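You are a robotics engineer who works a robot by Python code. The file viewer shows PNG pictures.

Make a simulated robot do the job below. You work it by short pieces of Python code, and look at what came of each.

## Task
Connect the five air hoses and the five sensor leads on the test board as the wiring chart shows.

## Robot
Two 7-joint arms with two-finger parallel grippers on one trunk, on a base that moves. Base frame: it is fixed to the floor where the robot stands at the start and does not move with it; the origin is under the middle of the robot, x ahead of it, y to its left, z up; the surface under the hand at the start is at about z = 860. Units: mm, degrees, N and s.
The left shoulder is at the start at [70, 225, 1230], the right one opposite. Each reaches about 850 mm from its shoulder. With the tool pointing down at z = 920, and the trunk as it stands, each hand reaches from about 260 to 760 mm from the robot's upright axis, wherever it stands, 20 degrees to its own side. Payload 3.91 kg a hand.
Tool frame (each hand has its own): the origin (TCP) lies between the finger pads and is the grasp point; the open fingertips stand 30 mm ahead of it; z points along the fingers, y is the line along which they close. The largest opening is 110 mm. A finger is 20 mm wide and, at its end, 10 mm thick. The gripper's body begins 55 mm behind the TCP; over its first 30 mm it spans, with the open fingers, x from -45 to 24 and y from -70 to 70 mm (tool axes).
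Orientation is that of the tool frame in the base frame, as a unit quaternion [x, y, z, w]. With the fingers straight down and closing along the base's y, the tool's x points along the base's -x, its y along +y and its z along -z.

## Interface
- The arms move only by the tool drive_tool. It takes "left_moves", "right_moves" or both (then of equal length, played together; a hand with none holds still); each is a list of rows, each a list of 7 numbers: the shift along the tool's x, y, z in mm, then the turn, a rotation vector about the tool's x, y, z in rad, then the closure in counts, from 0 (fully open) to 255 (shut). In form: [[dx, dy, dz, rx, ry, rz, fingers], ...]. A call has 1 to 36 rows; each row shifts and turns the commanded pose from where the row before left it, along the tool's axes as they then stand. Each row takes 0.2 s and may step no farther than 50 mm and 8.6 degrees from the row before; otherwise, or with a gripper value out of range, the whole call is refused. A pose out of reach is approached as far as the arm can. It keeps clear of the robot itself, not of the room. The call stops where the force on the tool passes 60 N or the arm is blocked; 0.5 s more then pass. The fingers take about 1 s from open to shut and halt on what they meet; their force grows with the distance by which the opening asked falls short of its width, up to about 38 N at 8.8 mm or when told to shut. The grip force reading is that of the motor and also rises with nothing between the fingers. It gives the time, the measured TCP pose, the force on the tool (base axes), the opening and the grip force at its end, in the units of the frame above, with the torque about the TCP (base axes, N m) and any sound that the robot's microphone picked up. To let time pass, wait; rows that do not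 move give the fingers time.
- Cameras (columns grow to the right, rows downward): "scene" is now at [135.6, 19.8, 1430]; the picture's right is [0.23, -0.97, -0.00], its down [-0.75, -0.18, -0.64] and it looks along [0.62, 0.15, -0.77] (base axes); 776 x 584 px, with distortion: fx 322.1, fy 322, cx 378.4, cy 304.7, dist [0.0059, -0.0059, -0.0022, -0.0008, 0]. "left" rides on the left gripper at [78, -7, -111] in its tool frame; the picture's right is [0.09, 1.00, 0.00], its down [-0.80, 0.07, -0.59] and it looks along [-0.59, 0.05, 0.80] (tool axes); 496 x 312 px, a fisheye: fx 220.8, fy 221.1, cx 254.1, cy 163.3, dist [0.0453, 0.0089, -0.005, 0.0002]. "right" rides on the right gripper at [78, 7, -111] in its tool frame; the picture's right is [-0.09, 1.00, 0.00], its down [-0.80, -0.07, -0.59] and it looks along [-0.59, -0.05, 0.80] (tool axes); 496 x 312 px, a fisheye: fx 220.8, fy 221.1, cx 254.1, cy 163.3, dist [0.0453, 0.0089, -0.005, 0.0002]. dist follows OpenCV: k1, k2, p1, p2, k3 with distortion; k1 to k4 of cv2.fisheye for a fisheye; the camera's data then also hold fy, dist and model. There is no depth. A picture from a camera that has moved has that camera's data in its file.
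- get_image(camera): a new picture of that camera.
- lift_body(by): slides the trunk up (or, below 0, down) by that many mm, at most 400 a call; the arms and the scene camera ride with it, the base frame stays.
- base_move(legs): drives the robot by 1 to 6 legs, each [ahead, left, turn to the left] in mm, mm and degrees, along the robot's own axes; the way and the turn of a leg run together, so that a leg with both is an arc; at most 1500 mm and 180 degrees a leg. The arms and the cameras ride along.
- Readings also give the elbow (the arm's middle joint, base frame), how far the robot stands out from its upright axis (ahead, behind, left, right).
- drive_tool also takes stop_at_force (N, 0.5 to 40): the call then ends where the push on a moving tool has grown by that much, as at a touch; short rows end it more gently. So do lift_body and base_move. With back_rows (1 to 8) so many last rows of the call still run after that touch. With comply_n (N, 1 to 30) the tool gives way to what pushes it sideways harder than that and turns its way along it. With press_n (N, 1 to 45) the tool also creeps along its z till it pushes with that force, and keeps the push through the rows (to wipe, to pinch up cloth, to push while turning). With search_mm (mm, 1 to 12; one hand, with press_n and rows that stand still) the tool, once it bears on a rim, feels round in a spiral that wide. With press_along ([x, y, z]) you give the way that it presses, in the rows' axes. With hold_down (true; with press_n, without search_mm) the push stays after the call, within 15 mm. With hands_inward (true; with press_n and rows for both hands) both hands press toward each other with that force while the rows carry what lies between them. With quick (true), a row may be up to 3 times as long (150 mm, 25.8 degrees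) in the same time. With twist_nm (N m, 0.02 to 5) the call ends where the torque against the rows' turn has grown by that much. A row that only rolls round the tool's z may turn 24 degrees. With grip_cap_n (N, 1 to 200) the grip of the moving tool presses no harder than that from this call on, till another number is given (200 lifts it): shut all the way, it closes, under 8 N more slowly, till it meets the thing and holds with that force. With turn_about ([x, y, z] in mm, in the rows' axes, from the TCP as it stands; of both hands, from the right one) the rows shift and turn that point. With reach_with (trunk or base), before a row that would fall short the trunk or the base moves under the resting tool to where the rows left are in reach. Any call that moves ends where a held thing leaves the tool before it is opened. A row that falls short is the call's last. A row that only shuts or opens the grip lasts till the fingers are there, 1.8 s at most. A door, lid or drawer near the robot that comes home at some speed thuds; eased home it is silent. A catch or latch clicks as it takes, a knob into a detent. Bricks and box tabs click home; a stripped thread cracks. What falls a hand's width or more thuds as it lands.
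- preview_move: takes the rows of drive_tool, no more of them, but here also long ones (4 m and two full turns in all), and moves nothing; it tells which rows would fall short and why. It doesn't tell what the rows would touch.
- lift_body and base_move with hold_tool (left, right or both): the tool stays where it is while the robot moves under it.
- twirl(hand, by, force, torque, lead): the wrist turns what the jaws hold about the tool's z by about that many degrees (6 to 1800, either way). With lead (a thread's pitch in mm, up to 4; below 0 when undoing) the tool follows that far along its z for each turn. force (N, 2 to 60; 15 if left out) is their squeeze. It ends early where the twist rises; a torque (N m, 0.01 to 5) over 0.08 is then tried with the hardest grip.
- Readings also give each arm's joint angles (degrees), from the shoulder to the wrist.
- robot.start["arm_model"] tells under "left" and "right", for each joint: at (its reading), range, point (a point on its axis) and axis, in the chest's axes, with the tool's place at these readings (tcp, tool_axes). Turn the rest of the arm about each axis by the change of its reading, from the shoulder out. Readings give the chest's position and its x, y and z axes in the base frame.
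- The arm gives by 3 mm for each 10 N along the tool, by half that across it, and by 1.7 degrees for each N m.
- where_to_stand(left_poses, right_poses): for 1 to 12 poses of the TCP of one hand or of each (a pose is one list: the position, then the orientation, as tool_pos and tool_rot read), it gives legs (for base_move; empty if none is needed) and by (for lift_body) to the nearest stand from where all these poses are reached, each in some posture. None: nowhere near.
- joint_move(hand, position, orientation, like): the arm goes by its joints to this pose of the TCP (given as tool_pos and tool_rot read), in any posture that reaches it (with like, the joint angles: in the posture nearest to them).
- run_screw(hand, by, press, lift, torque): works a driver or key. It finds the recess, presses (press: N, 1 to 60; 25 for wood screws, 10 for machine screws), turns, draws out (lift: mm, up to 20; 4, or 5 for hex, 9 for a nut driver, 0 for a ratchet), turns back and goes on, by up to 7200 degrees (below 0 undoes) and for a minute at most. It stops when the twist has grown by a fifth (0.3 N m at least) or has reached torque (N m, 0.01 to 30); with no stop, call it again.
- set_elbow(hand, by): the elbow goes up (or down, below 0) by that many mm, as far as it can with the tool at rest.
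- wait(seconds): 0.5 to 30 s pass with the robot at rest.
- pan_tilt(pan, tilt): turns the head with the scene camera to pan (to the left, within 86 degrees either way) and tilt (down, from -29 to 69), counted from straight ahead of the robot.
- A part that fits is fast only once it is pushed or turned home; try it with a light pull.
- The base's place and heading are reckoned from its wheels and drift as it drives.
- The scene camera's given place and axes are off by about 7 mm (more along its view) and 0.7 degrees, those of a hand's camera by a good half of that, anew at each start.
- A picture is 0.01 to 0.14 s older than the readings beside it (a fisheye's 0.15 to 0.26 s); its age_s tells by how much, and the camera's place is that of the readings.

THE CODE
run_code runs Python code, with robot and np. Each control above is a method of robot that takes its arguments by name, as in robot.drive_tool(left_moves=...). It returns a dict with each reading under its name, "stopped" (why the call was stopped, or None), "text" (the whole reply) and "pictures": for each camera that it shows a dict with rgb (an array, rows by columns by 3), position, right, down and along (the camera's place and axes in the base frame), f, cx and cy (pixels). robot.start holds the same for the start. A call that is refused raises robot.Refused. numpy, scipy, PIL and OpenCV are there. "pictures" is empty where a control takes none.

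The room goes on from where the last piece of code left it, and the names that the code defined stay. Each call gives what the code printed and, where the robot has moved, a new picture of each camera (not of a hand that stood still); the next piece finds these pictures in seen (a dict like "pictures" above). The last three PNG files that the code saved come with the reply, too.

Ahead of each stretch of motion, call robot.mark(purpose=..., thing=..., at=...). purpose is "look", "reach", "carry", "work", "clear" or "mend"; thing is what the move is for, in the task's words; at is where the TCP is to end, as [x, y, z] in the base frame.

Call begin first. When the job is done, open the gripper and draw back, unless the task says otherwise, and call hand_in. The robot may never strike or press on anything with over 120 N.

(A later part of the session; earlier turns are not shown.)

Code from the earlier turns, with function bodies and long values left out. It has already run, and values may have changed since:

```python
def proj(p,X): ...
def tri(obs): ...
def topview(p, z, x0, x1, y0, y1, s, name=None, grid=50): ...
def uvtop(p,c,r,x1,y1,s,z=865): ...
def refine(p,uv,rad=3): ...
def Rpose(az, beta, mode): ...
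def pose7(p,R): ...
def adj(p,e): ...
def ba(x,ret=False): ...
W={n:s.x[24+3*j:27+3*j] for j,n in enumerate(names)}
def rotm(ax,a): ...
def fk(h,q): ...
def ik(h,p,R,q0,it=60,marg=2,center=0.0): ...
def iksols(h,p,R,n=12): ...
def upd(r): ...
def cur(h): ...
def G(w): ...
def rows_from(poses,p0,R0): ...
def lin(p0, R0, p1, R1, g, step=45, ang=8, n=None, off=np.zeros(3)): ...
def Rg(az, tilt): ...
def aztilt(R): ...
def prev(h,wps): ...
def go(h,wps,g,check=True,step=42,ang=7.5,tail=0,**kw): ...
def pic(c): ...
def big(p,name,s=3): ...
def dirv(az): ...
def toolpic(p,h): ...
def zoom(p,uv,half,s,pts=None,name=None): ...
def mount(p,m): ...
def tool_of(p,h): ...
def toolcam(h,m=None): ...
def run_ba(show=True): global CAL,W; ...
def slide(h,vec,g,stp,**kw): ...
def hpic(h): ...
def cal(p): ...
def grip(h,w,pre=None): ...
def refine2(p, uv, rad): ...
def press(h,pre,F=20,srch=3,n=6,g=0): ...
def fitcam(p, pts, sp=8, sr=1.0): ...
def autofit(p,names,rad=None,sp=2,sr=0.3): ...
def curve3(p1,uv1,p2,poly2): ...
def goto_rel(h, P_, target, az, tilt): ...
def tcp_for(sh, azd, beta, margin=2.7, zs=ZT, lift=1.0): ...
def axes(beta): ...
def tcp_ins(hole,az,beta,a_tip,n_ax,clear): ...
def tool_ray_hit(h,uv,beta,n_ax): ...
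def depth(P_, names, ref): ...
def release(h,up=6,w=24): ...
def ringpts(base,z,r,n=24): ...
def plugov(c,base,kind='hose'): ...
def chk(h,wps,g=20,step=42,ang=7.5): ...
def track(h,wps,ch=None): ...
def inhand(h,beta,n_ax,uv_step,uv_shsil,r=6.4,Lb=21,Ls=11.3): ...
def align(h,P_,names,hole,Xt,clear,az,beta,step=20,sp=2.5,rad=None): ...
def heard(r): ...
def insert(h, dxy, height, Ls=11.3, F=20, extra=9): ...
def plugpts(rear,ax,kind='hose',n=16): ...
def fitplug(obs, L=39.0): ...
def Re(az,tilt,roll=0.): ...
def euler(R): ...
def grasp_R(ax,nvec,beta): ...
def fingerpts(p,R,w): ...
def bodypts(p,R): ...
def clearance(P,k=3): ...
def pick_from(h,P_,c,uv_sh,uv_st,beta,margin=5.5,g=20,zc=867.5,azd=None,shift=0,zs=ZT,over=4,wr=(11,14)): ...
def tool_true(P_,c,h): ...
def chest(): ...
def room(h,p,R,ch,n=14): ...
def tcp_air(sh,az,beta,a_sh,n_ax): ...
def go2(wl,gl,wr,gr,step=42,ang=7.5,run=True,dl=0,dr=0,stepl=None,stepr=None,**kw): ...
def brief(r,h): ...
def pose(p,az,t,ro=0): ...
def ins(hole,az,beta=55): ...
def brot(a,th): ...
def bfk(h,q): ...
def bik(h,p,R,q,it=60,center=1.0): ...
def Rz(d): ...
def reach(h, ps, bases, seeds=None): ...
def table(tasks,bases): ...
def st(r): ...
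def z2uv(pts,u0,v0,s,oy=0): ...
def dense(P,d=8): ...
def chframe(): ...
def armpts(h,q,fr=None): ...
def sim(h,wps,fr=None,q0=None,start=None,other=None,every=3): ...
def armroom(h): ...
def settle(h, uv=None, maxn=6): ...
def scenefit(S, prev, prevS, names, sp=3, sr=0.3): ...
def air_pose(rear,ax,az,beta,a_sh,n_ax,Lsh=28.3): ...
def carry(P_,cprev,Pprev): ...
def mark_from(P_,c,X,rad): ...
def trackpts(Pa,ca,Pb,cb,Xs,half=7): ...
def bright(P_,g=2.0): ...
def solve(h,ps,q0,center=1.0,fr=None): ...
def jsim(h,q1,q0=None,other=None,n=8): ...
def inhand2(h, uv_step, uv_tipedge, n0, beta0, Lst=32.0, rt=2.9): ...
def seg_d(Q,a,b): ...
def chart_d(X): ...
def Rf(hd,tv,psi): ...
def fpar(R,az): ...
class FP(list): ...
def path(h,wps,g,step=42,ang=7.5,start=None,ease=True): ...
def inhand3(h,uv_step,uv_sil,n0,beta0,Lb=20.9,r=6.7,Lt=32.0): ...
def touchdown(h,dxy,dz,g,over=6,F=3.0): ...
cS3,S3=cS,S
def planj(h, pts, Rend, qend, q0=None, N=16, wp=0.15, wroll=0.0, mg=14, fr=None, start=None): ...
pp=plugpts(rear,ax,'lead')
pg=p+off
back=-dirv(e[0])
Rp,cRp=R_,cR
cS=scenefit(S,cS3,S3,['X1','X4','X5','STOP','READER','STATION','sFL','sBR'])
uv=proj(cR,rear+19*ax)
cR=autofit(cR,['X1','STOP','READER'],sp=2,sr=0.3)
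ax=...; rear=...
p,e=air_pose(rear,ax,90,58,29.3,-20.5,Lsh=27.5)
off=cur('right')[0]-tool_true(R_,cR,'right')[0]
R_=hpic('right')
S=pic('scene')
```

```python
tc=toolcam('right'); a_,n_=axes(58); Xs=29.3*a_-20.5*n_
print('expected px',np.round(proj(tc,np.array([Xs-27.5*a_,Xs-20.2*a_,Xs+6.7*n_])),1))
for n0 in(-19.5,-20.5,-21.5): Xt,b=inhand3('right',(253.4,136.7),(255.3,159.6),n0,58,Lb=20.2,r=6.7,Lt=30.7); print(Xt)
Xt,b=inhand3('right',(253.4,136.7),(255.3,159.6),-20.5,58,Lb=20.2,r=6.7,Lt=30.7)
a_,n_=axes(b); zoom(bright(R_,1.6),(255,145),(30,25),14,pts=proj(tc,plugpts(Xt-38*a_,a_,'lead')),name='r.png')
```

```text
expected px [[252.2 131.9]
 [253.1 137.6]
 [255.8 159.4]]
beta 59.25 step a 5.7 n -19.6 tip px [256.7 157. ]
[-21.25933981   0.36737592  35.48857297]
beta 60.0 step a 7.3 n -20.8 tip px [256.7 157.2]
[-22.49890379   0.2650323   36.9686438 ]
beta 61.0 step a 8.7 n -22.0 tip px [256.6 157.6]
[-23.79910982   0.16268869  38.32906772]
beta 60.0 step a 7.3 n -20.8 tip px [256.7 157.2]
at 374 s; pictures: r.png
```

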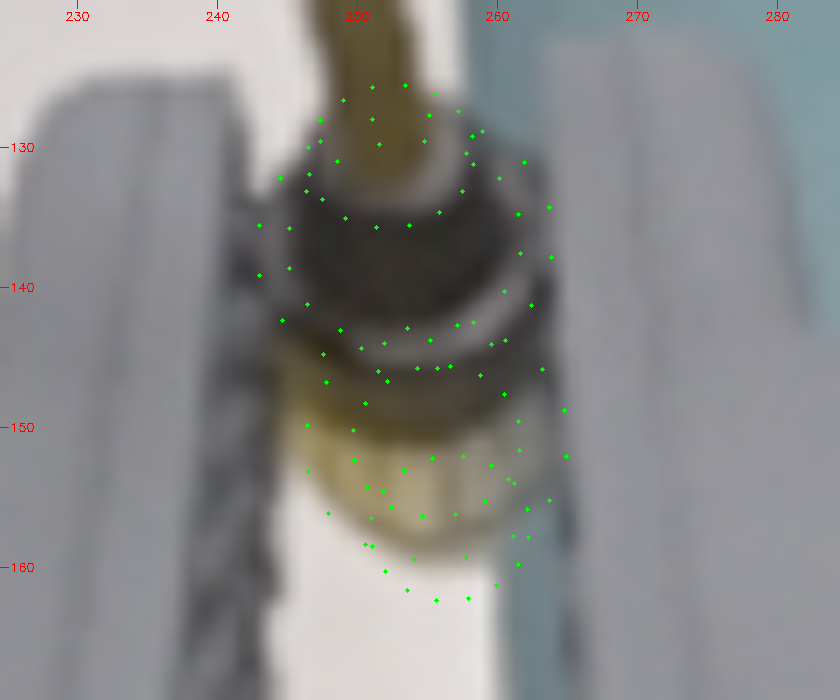

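```python
XtR,bR=inhand3('right',(253.4,136.7),(255.3,158.8),-20.5,58,Lb=20.2,r=6.7,Lt=30.7)
offR=off.copy()
def over(hole,Xt,az,b,hgt,off): return W[hole]+[0,0,hgt]-Re(az,b)@Xt+off
pr=over('X1',XtR,90,bR,9,offR); print(pr)
wl=[((690,-70,1270),-45,50)]
wr=[((pr[0]+8,pr[1]+5,pr[2]+25),90,bR),(pr,90,bR)]
Qr=sim('right',wr); Ql=sim('left',wl,other=armpts('right',Qr[-1]))
robot.mark(purpose='carry',thing='sensor lead plug to X1',at=pr.round().tolist())
r=go2(wl,0,wr,0,stepl=22,stepr=18)
upd(robot.wait(seconds=0.5))
Rp,cRp=R_,cR
R_=hpic('right'); S=pic('scene'); big(bright(R_,1.3),'r2.png',3); zoom(bright(R_,1.6),(255,155),(40,35),10,name='r.png'); zoom(bright(S,1.4),(385,295),(30,25),14,name='s.png')
```

```text
beta 58.0 step a 8.0 n -20.5 tip px [256.6 155.9]
[ 757.52326026 -145.16628672  977.28422111]
2 [ 758. -145.  977.] [  67.   44. -112.   75.   -6.   34. -126.] err 0.0 elb [ 565. -493. 1319.] chart 78 wall 206 hoses 242 other nan
2 [ 694.  -69. 1284.] [ 88.  44. -78. 122. -53. -15. -71.] err 0.0 elb [ 445.  335. 1411.] chart 198 wall 304 hoses 236 other 173.0
3 [ 690.  -70. 1270.] [ 86.  44. -80. 122. -51. -16. -73.] err 0.0 elb [ 442.  338. 1403.] chart 189 wall 308 hoses 226 other 163.0
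6 every row is in reach
t=375.8 left p=[ 688.7  -70.3 1269.7] az=-45.1 tilt=50.0 roll=0.2 F=[-0.6, 0.2, -0.5] w=12.0 gf=38.0 q=[82.3, 43.9, -75.9, 122.3, -52.5, -17.8, -75.0] elbow=[434.5, 336.8, 1389.0] stop=None
t=375.8 right p=[ 758.4 -146.3  977.6] az=90.1 tilt=58.3 roll=0.1 F=[-0.1, 0.3, 0.1] w=12.7 gf=38.0 q=[70.4, 42.4, -118.9, 74.9, 0.7, 34.5, -121.9] elbow=[567.2, -485.6, 1326.7] stop=None
at 376 s; pictures: scene, right, left, r2.png, r.png, s.png
```

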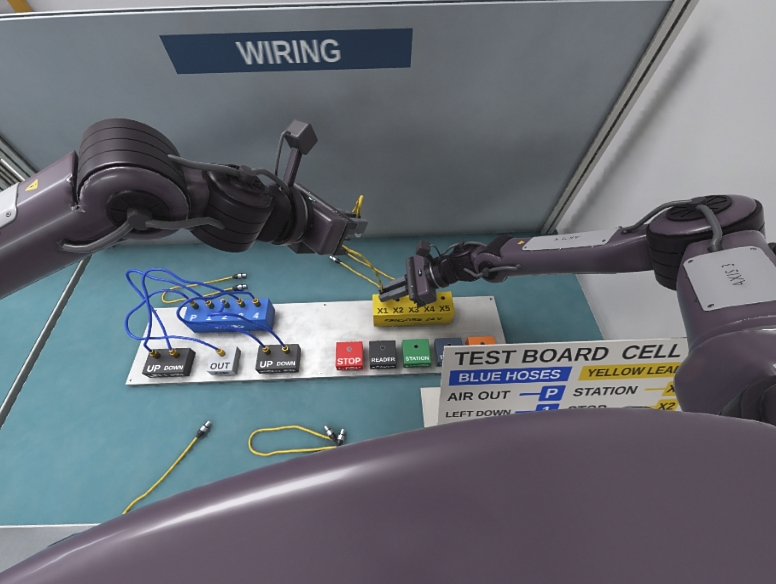

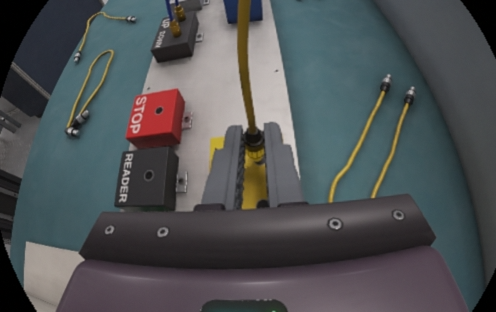

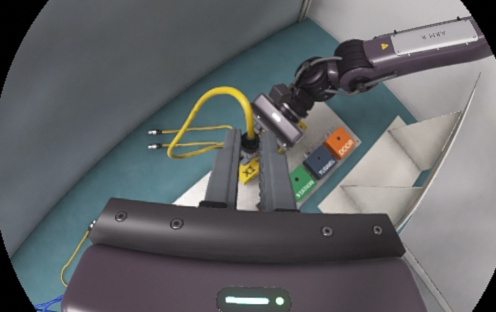

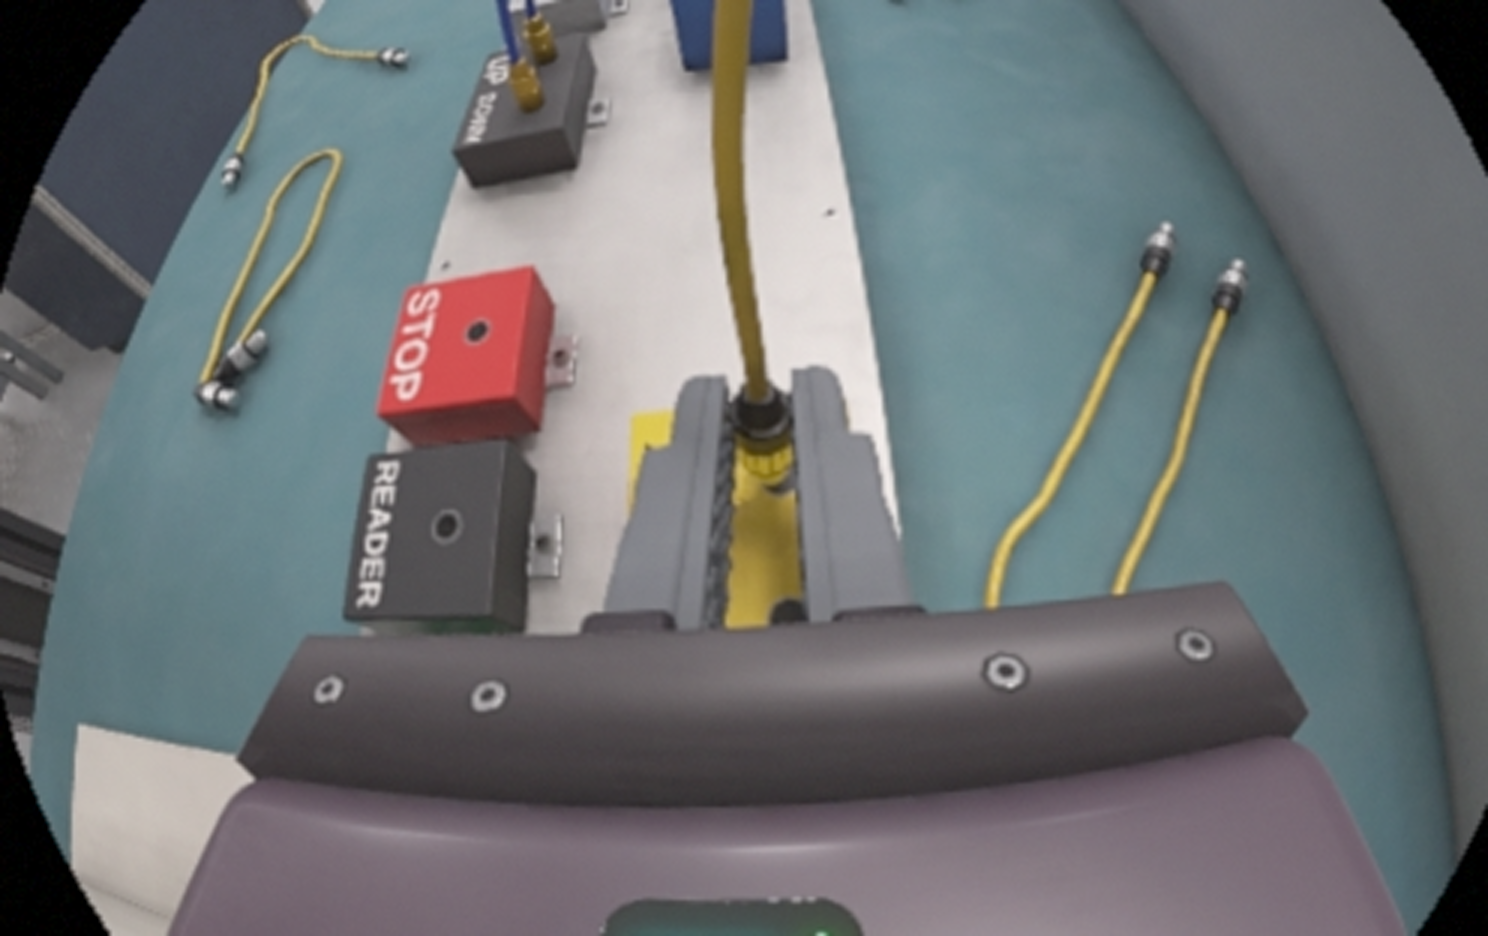

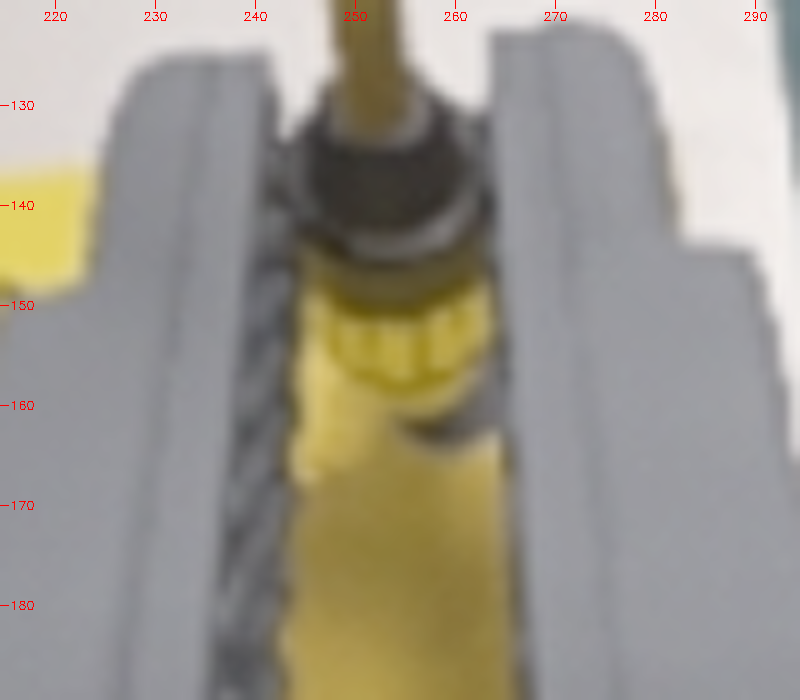

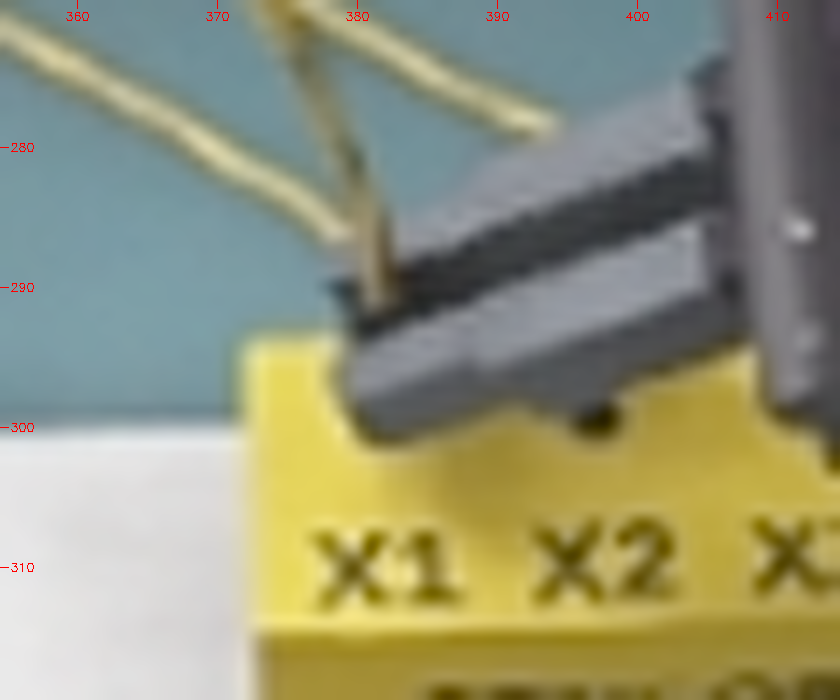

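```python
cR=carry(R_,cRp,Rp); cR=autofit(cR,['STOP','READER'],sp=3,sr=0.4)
def ring(c,X,r=4.8,n=24): t=np.linspace(0,2*np.pi,n,endpoint=False); return proj(c,X+r*np.c_[np.cos(t),np.sin(t),0*t])
pts=[(W[n],*refine2(R_,proj(cR,W[n]),rr)) for n,rr in(('STOP',6),('READER',7),('sBM',3),('sFM',3))]; print([np.round(p_[1:],1) for p_ in pts],proj(cR,W['X1']),proj(cR,W['X2']))
cR=fitcam(cR,pts,3,0.4); print(proj(cR,W['X1']),proj(cR,W['X2']))
XtR,bR=inhand2('right',(253.4,136.7),(255.7,161.2),-20.5,58,Lst=30.7,rt=4.3); print(XtR)
pT,RT=tool_true(R_,cR,'right'); tip=pT+RT@XtR; print('tip',tip,'hole - tip',W['X1']-tip)
zoom(bright(R_,1.6),(258,175),(35,38),11,pts=np.vstack([ring(cR,W['X1']),ring(cR,W['X2']),ring(cR,tip,4.3)]),name='r.png')
zoom(bright(R_,1.6),(152,145),(35,42),10,pts=np.vstack([ring(cR,W['STOP']),ring(cR,W['READER'])]),name='r2.png')
```

```text
cam fix [-3.27  4.99 -7.73 -0.93  0.02 -0.45] res [5.0, 0.6]
[array([159.6,  92.6]), array([149.5, 147. ]), array([276. ,  53.5]), array([147.7,  74.4])] [261.82450067 135.75545653] [265.25991866 181.9393014 ]
  cam fix [-0.02 -3.55 -2.67 -0.    0.52 -0.63] res [0.5, 7.6, 0.3, 0.9]
[262.01438422 130.18188794] [266.09833668 176.12818502]
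beta 58.0 step a 8.0 n -20.5 y [ 0.3 -0.2]
[-21.94700045  -0.1739172   37.88716522]
tip [ 757.79305487 -146.69949633  931.60942722] hole - tip [ 6.12026304 21.06731882  1.19156873]
at 376 s; pictures: r.png, r2.png
```

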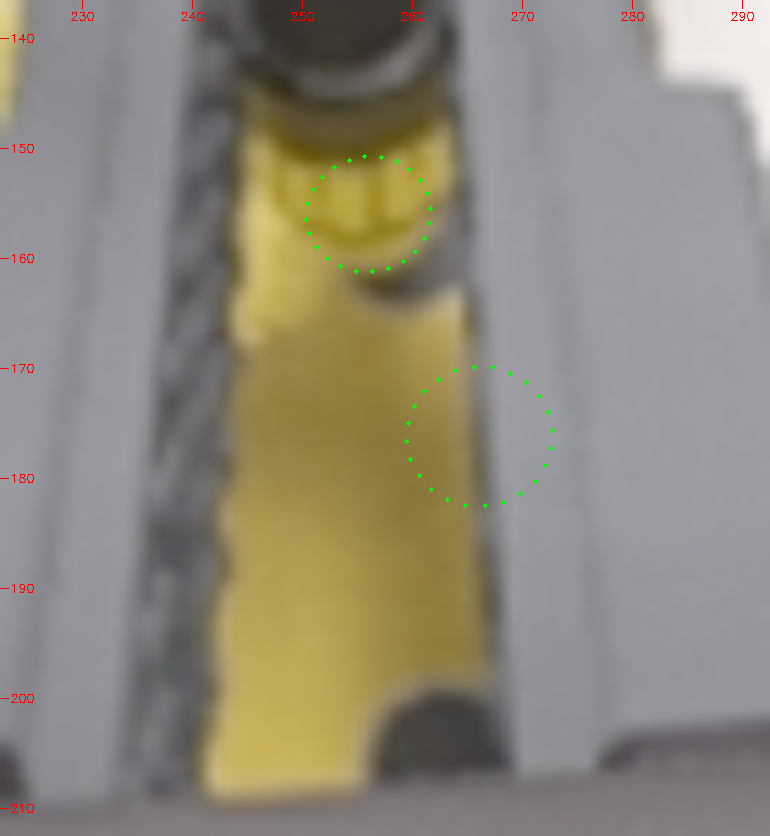

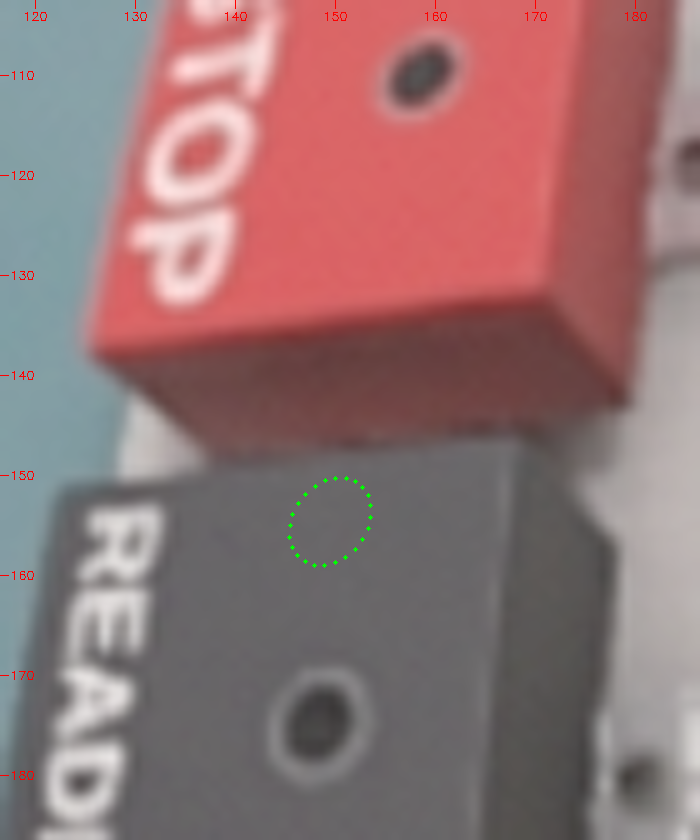

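```python
pts=[(W[n],*refine2(R_,uv_,rr)) for n,uv_,rr in(('STOP',(158.6,109.9),6),('READER',(148.4,174.7),7),('sBM',(276.2,70.5),3),('sFM',(148.4,87.7),3))]; print([np.round(p_[1:],1) for p_ in pts])
cR=fitcam(cal(R_),pts,6,0.6); print(proj(cR,W['X1']),proj(cR,W['X2']))
cR=fitcam(cal(R_),pts+[(W['X1'],259.6,158.6),(W['X2'],262.8,205.6)],6,0.6); print(proj(cR,W['X1']),proj(cR,W['X2']))
pT,RT=tool_true(R_,cR,'right'); tip=pT+RT@XtR; print('tip',tip,'hole - tip',W['X1']-tip, 'off',cur('right')[0]-pT)
zoom(bright(R_,1.6),(258,178),(35,38),11,pts=np.vstack([ring(cR,W['X1']),ring(cR,W['X2']),ring(cR,tip,4.3)]),name='r.png')
cS=scenefit(S,cS3,S3,['STOP','READER','STATION','sFL','sBR','X5'])
a_,n_=axes(bR)
zoom(bright(S,1.4),(390,293),(25,20),16,pts=np.vstack([proj(cS,fingerpts(pT,RT,12.7)),proj(cS,tip-38*RT@a_)[None],ring(cS,W['X2'])]),name='s.png')
```

```text
[array([158.6, 110.1]), array([148.7, 175.2]), array([276.2,  70.5]), array([148.1,  88.1])]
  cam fix [ 4.56 -3.29 -0.31  0.41  0.16  0.09] res [0.2, 0.0, 0.0, 0.2]
[259.9124048  157.71787313] [262.97275367 205.28808524]
  cam fix [ 4.68 -2.53  0.61  0.21  0.09  0.17] res [0.2, 0.1, 0.1, 0.4, 0.3, 0.2]
[259.70987097 158.27434353] [262.67506917 205.75377504]
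tip [ 761.48199539 -127.01431389  941.02180755] hole - tip [ 2.43132252  1.38213638 -8.2208116 ] off [-3.35022549  1.46667939 -1.77574046]
  cam fix [ 0.37 -3.44 -5.09  0.36 -0.2  -0.22] res [0.9, 0.8, 0.1, 0.5, 1.0, 0.5]
  cam fix [-0.64 -0.31  0.24  0.01 -0.02  0.01] res [0.8, 0.9, 0.0, 0.3, 0.2, 0.5]
at 376 s; pictures: r.png, s.png
```

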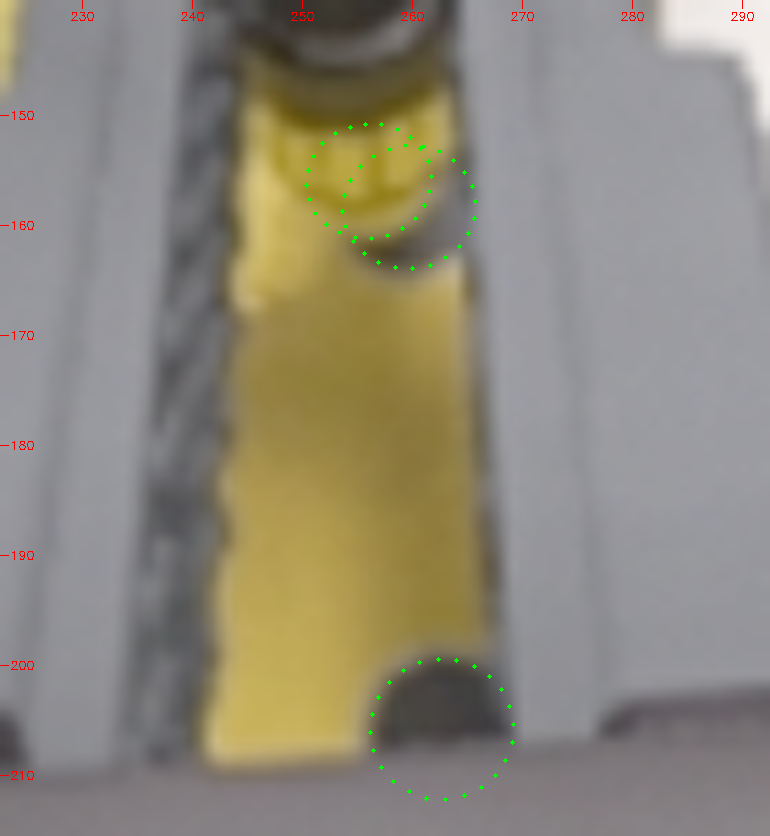

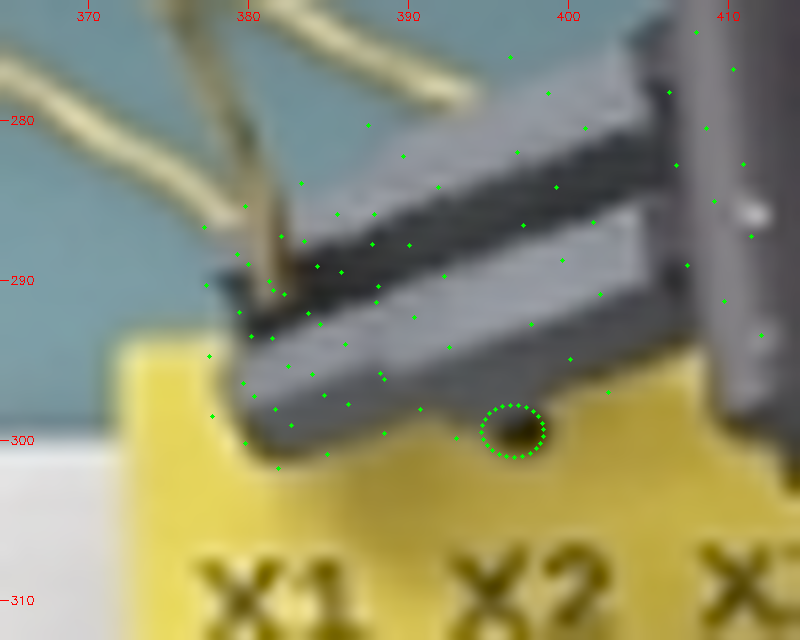

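```python
robot.mark(purpose='work',thing='sensor lead plug into X1',at=(cur('right')[0]+[2.4,1.3,-19]).round().tolist())
ok=insert('right',(2.4,1.2),8.2,Ls=10.5); print(ok)
R_=hpic('right'); S=pic('scene'); zoom(bright(R_,1.6),(255,155),(40,35),10,name='r.png'); zoom(bright(S,1.4),(385,295),(30,25),14,name='s.png')
```

```text
t=378.7 right p=[ 759.5 -145.8  965. ] az=89.6 tilt=58.2 roll=0.6 F=[-1.6, -0.3, -0.2] w=12.7 gf=38.0 q=[68.7, 40.7, -118.6, 71.7, 1.3, 35.8, -121.9] elbow=[566.8, -481.2, 1323.6] stop=stopped in row 10 (right hand): the force on the tool changed by as much as was asked; the commanded pose now lies on the row's line, as far along as the tool got
   > stopped in row 10 (right hand): the force on the tool changed by as much as was asked; the commanded pose now lies on the row's line, as far along as the tool got
tip depth 4.6
t=381.1 right p=[ 760.1 -145.   960. ] az=90.2 tilt=58.7 roll=0.4 F=[-2.2, -1.6, 2.7] w=12.7 gf=38.0 q=[67.5, 39.8, -118.2, 69.7, 2.1, 37.1, -122.1] elbow=[568.0, -476.8, 1318.0] stop=stopped in row 9 (right hand): the force on the tool changed by as much as was asked; the commanded pose now lies on the row's line, as far along as the tool got
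   > heard: snap
   > stopped in row 9 (right hand): the force on the tool changed by as much as was asked; the commanded pose now lies on the row's line, as far along as the tool got
tip depth 9.6
True
at 381 s; pictures: scene, right, r.png, s.png
```

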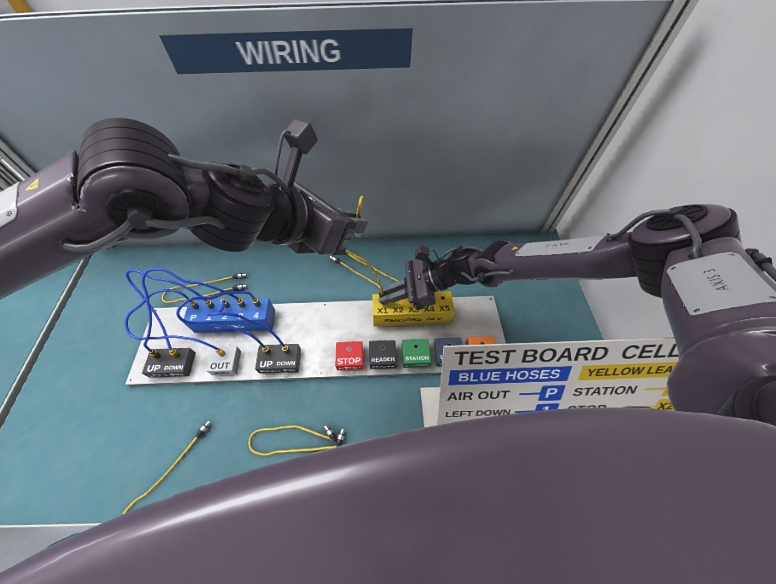

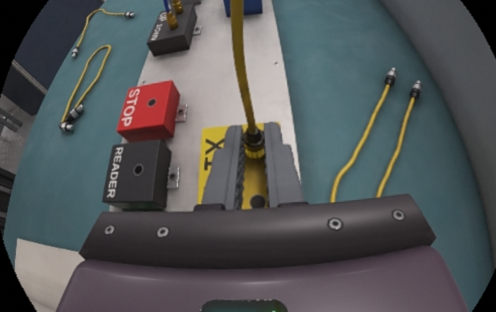

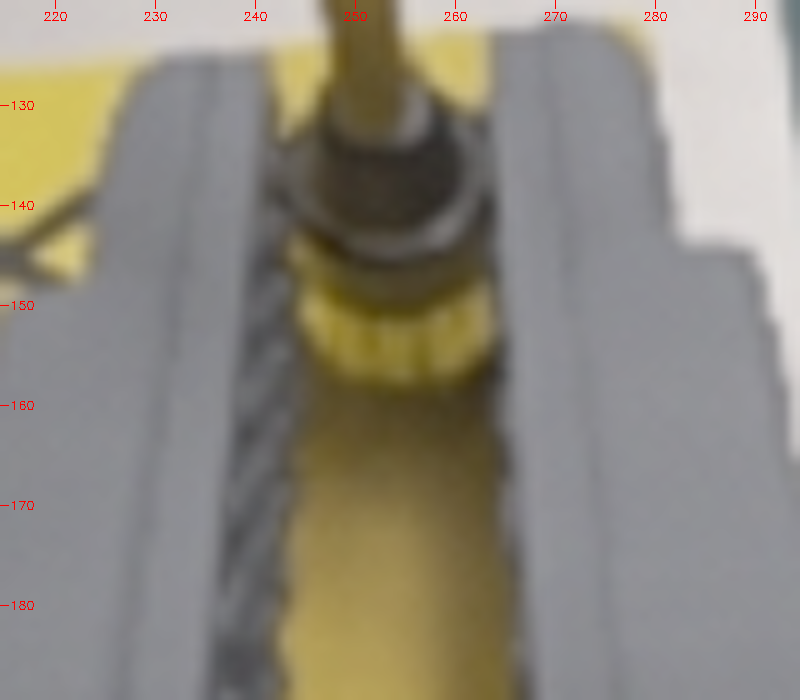

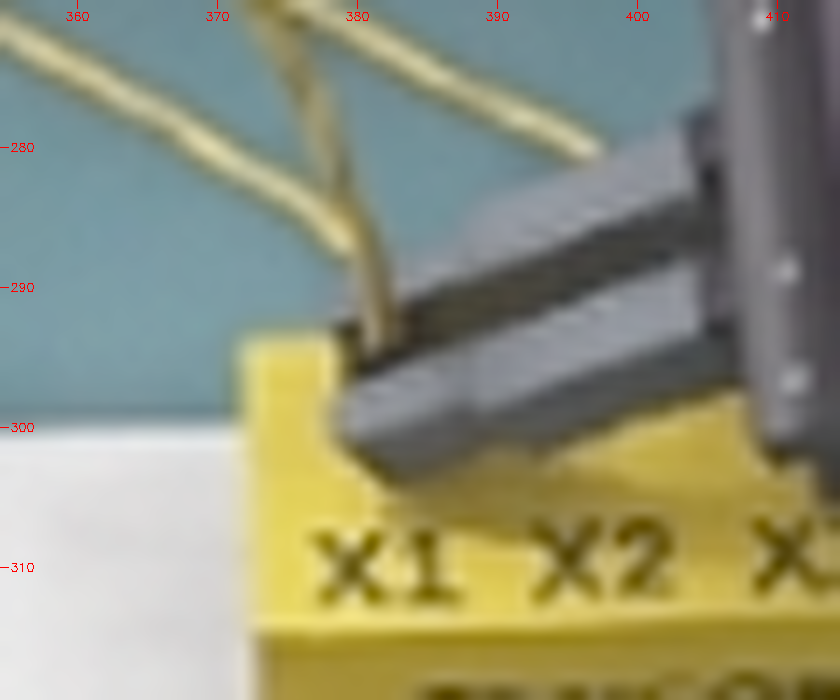

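```python
L=hpic('left'); zoom(bright(L,1.8),(250,148),(30,27),14,name='l.png')
tcl=toolcam('left'); a_,n_=axes(55)
Xst=tool_ray_hit('left',(250.2,140.3),55,-23); print(Xst)
zoom(bright(L,1.8),(250,148),(30,27),14,pts=proj(tcl,plugpts(Xst[0]-7.3*a_,a_,'lead')),name='l2.png')
zoom(bright(S,1.4),(352,228),(25,22),16,name='s.png')
```

```text
(array([ 1.48036413,  0.54408272, 27.04125342]), np.float64(14.3), np.float64(0.5))
at 381 s; pictures: l.png, l2.png, s.png
```

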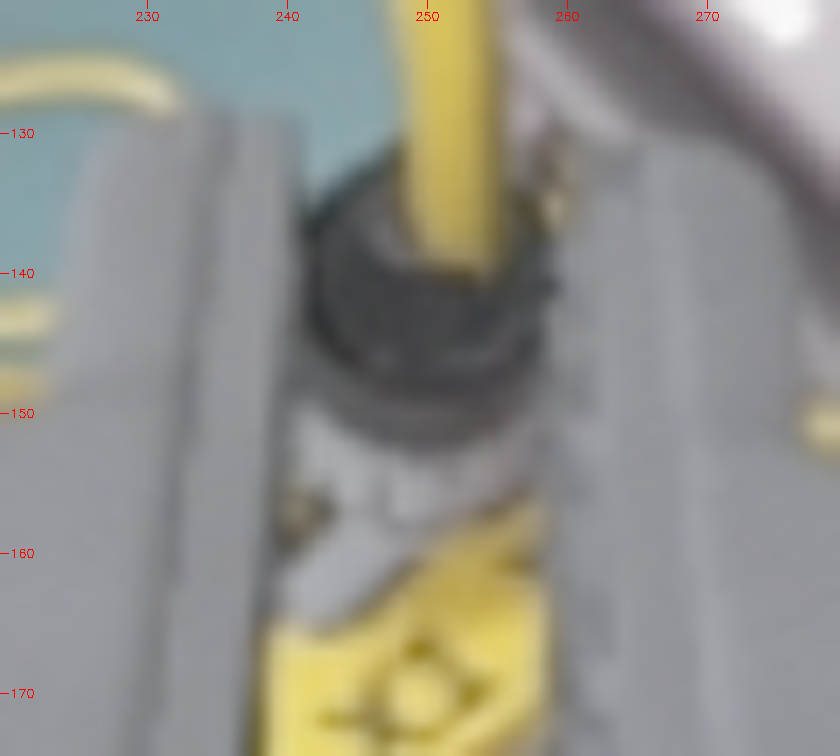

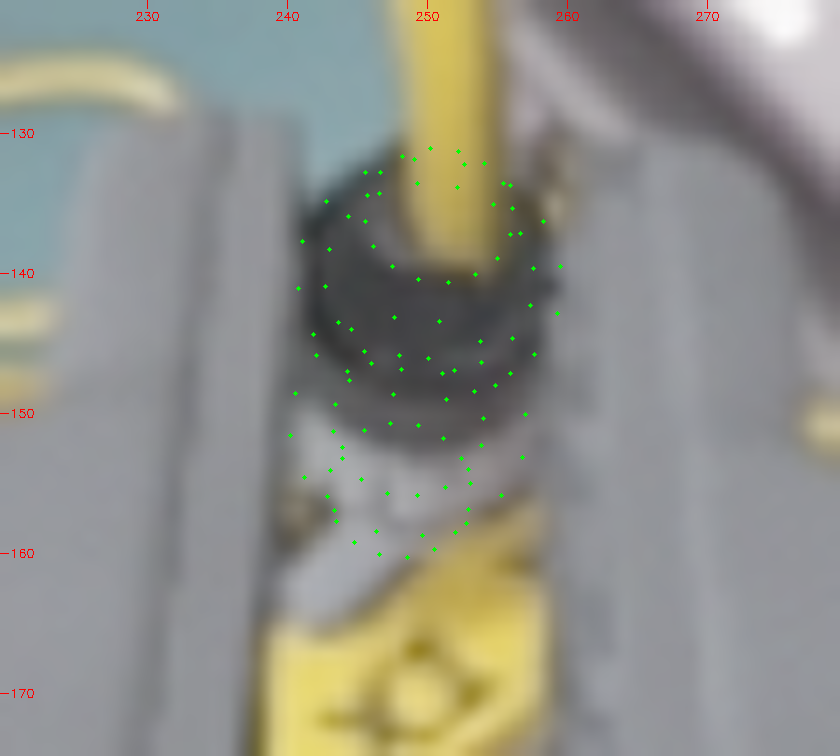

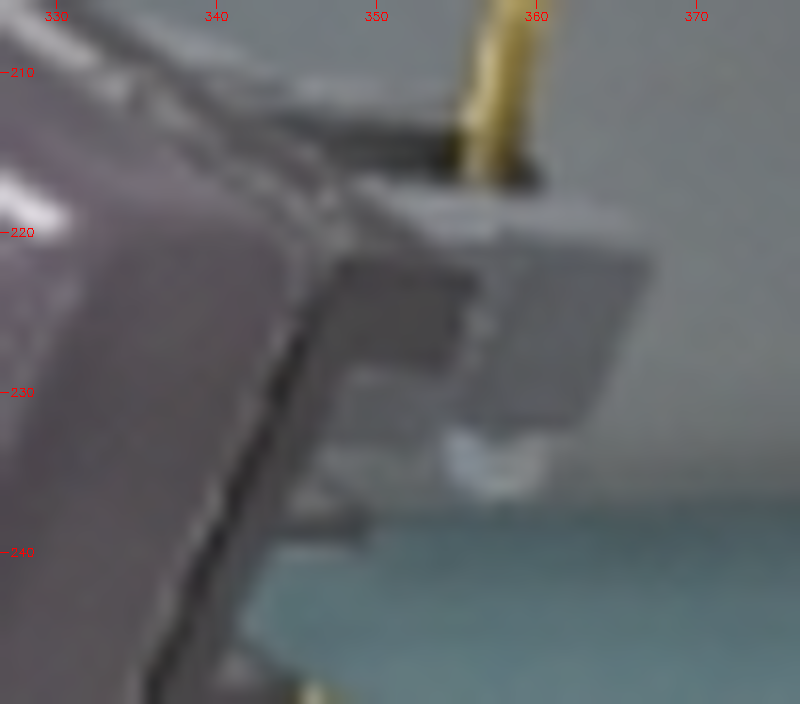

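```python
cS=scenefit(S,cS3,S3,['STOP','READER','STATION','sFL','sBR','sBM'])
cL=cal(L); print({n:np.round(proj(cL,W[n]),1).tolist() for n in('STATION','TUNNEL','DOOR','X5','sBR')})
cL=autofit(cL,['STATION','TUNNEL','DOOR'],rad=4,sp=4,sr=0.5); pT,RT=tool_true(L,cL,'left'); print('off',cur('left')[0]-pT)
for n0 in(-21,-22,-23,-24):
    Xt,b=inhand3('left',(250.2,140.3),(249.3,158.3),n0,55,Lb=20.2,r=6.7,Lt=30.7); print(np.round(Xt,1),np.round(proj(cS,pT+RT@Xt),1),np.round(proj(cS,pT+RT@(Xt-38*axes(b)[0])),1))
Xt,b=inhand3('left',(250.2,140.3),(249.3,158.3),-22,55,Lb=20.2,r=6.7,Lt=30.7); a_,n_=axes(b)
zoom(bright(S,1.6),(355,225),(22,20),20,pts=np.vstack([proj(cS,fingerpts(pT,RT,12)[[0,1,2,3,4,5,36,37,38,39,40,41]]),proj(cS,pT+plugpts(Xt-38*a_,a_,'lead')[-16:]@RT.T),proj(cS,pT+RT@(Xt-38*a_))[None]]),name='s.png')
```

```text
cam fix [ 0.88  0.58 -0.56  0.14 -0.02 -0.53] res [0.9, 0.2, 0.1, 0.6, 0.4, 3.4]
  cam fix [ 0.72 -0.23 -0.46  0.03  0.1  -0.02] res [0.5, 0.5, 0.4, 0.2, 0.1, 4.4]
{'STATION': [294.9, 176.3], 'TUNNEL': [317.2, 154.9], 'DOOR': [336.8, 135.5], 'X5': [286.7, 117.3], 'sBR': [309.9, 91.4]}
  cam fix [ 3.12 -0.95 -0.15 -0.08 -0.45  0.12] res [0.0, 0.1, 0.1]
off [-4.08648519  0.36711082  0.8285721 ]
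beta 52.5 step a 10.8 n -20.5 tip px [248.  154.4]
[-20.5   0.4  41.6] [353.3 235.6] [351.8 217.6]
beta 53.0 step a 12.9 n -21.6 tip px [248.1 154.5]
[-21.8   0.5  43.4] [353.7 236.4] [352.4 218.4]
beta 53.75 step a 14.8 n -22.7 tip px [248.1 154.7]
[-23.3   0.5  45.2] [354.1 237.2] [353.  219.2]
beta 54.25 step a 16.8 n -23.8 tip px [248.1 154.9]
[-24.6   0.6  47. ] [354.5 238. ] [353.6 220. ]
beta 53.0 step a 12.9 n -21.6 tip px [248.1 154.5]
at 381 s; pictures: s.png
```

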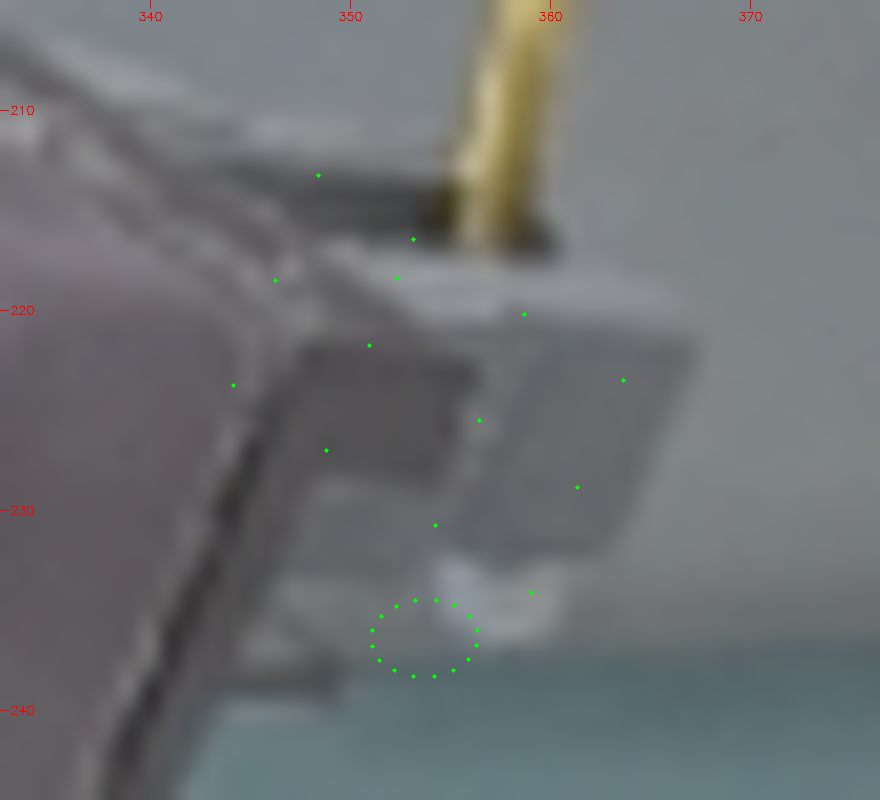

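```python
XtL,bL=Xt,b; offL=np.array([-3,0.5,0.5])
pl=over('STATION',XtL,-60,bL,9,offL); print(pl)
wl=[((660,-135,1120),-55,52),(pl+[0,0,35],-60,bL),(pl,-60,bL)]
p,R=cur('right'); wr=[(p-45*R[:,2]+[0,0,6],90,58),((770,-275,1050),90,58)]
Qr=sim('right',wr); Ql=sim('left',wl,other=armpts('right',Qr[-1]))
go2(wl,0,wr,30,run=False,stepl=30,stepr=25,dl=2)
```

```text
[ 636.42214396 -183.03793915  955.82885984]
2 [ 763. -227. 1019.] [  74.   56. -114.   80.  -11.   41. -130.] err 0.0 elb [ 538. -541. 1355.] chart 86 wall 200 hoses 326 other nan
4 [ 770. -275. 1050.] [  77.   62. -112.   81.  -18.   46. -134.] err 0.0 elb [ 519. -563. 1371.] chart 64 wall 193 hoses 379 other nan
2 [ 672. -109. 1183.] [ 71.  41. -83. 120. -38. -23. -92.] err 0.0 elb [ 443.  324. 1340.] chart 125 wall 322 hoses 188 other 180.0
5 [ 651. -154. 1080.] [  59.   34.  -92.  110.  -21.  -23. -112.] err 0.0 elb [ 443.  294. 1282.] chart 81 wall 338 hoses 147 other 110.0
8 [ 636. -183.  973.] [  50.   26.  -99.   94.   -8.  -17. -125.] err 0.0 elb [ 439.  254. 1234.] chart 93 wall 350 hoses 124 other 126.0
9 [ 636. -183.  956.] [  49.   25. -100.   91.   -6.  -15. -126.] err 0.0 elb [ 438.  248. 1228.] chart 98 wall 350 hoses 122 other 135.0
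15 every row is in reach
at 381 s; pictures: scene
```

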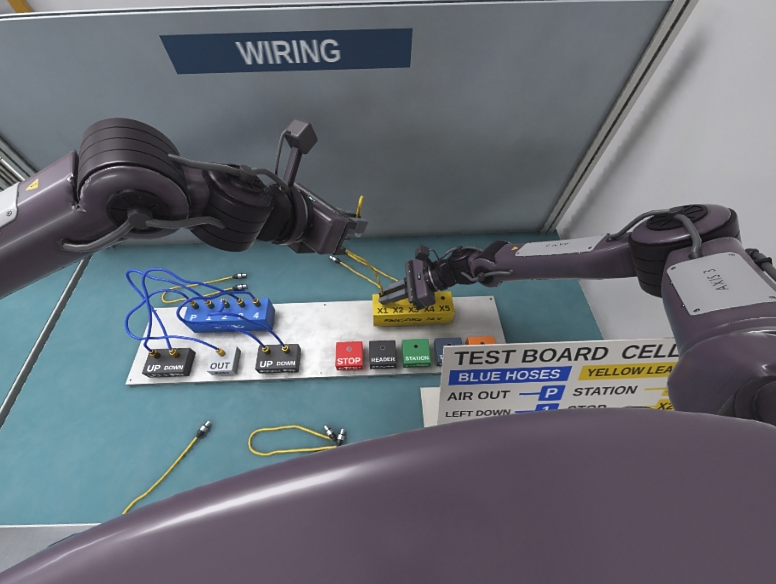

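```python
robot.mark(purpose='clear',thing='sensor lead plug in X1',at=[770,-275,1050])
release('right',up=1,w=30)
robot.mark(purpose='carry',thing='sensor lead plug to STATION',at=pl.round().tolist())
r=go2(wl,0,wr,30,stepl=30,stepr=25,dl=2); upd(robot.wait(seconds=0.5))
L=hpic('left'); R_=hpic('right'); S=pic('scene'); big(bright(L,1.3),'l2.png',3); zoom(bright(L,1.6),(250,150),(35,30),12,name='l.png'); big(bright(R_,1.3),'r.png',3)
```

```text
t=381.9 right p=[ 759.3 -144.1  960.2] az=89.4 tilt=58.2 roll=0.5 F=[0.4, -0.7, -0.5] w=30.9 gf=0.0 q=[67.8, 40.0, -118.3, 70.5, 1.7, 35.9, -122.0] elbow=[565.7, -479.3, 1316.6] stop=None
15 every row is in reach
t=386.0 left p=[ 637.7 -183.5  953.8] az=-59.9 tilt=52.9 roll=0.1 F=[-0.6, 0.0, 0.2] w=12.0 gf=37.5 q=[49.4, 24.3, -101.4, 90.6, -5.0, -14.6, -125.5] elbow=[432.5, 246.0, 1232.3] stop=None
t=386.0 right p=[ 769.2 -275.9 1049.9] az=90.8 tilt=58.2 roll=-0.4 F=[0.4, -0.7, 0.2] w=30.9 gf=0.1 q=[83.3, 59.7, -124.1, 80.8, -7.2, 47.5, -127.4] elbow=[526.7, -554.1, 1388.8] stop=None
at 387 s; pictures: scene, right, left, l2.png, l.png, r.png
```

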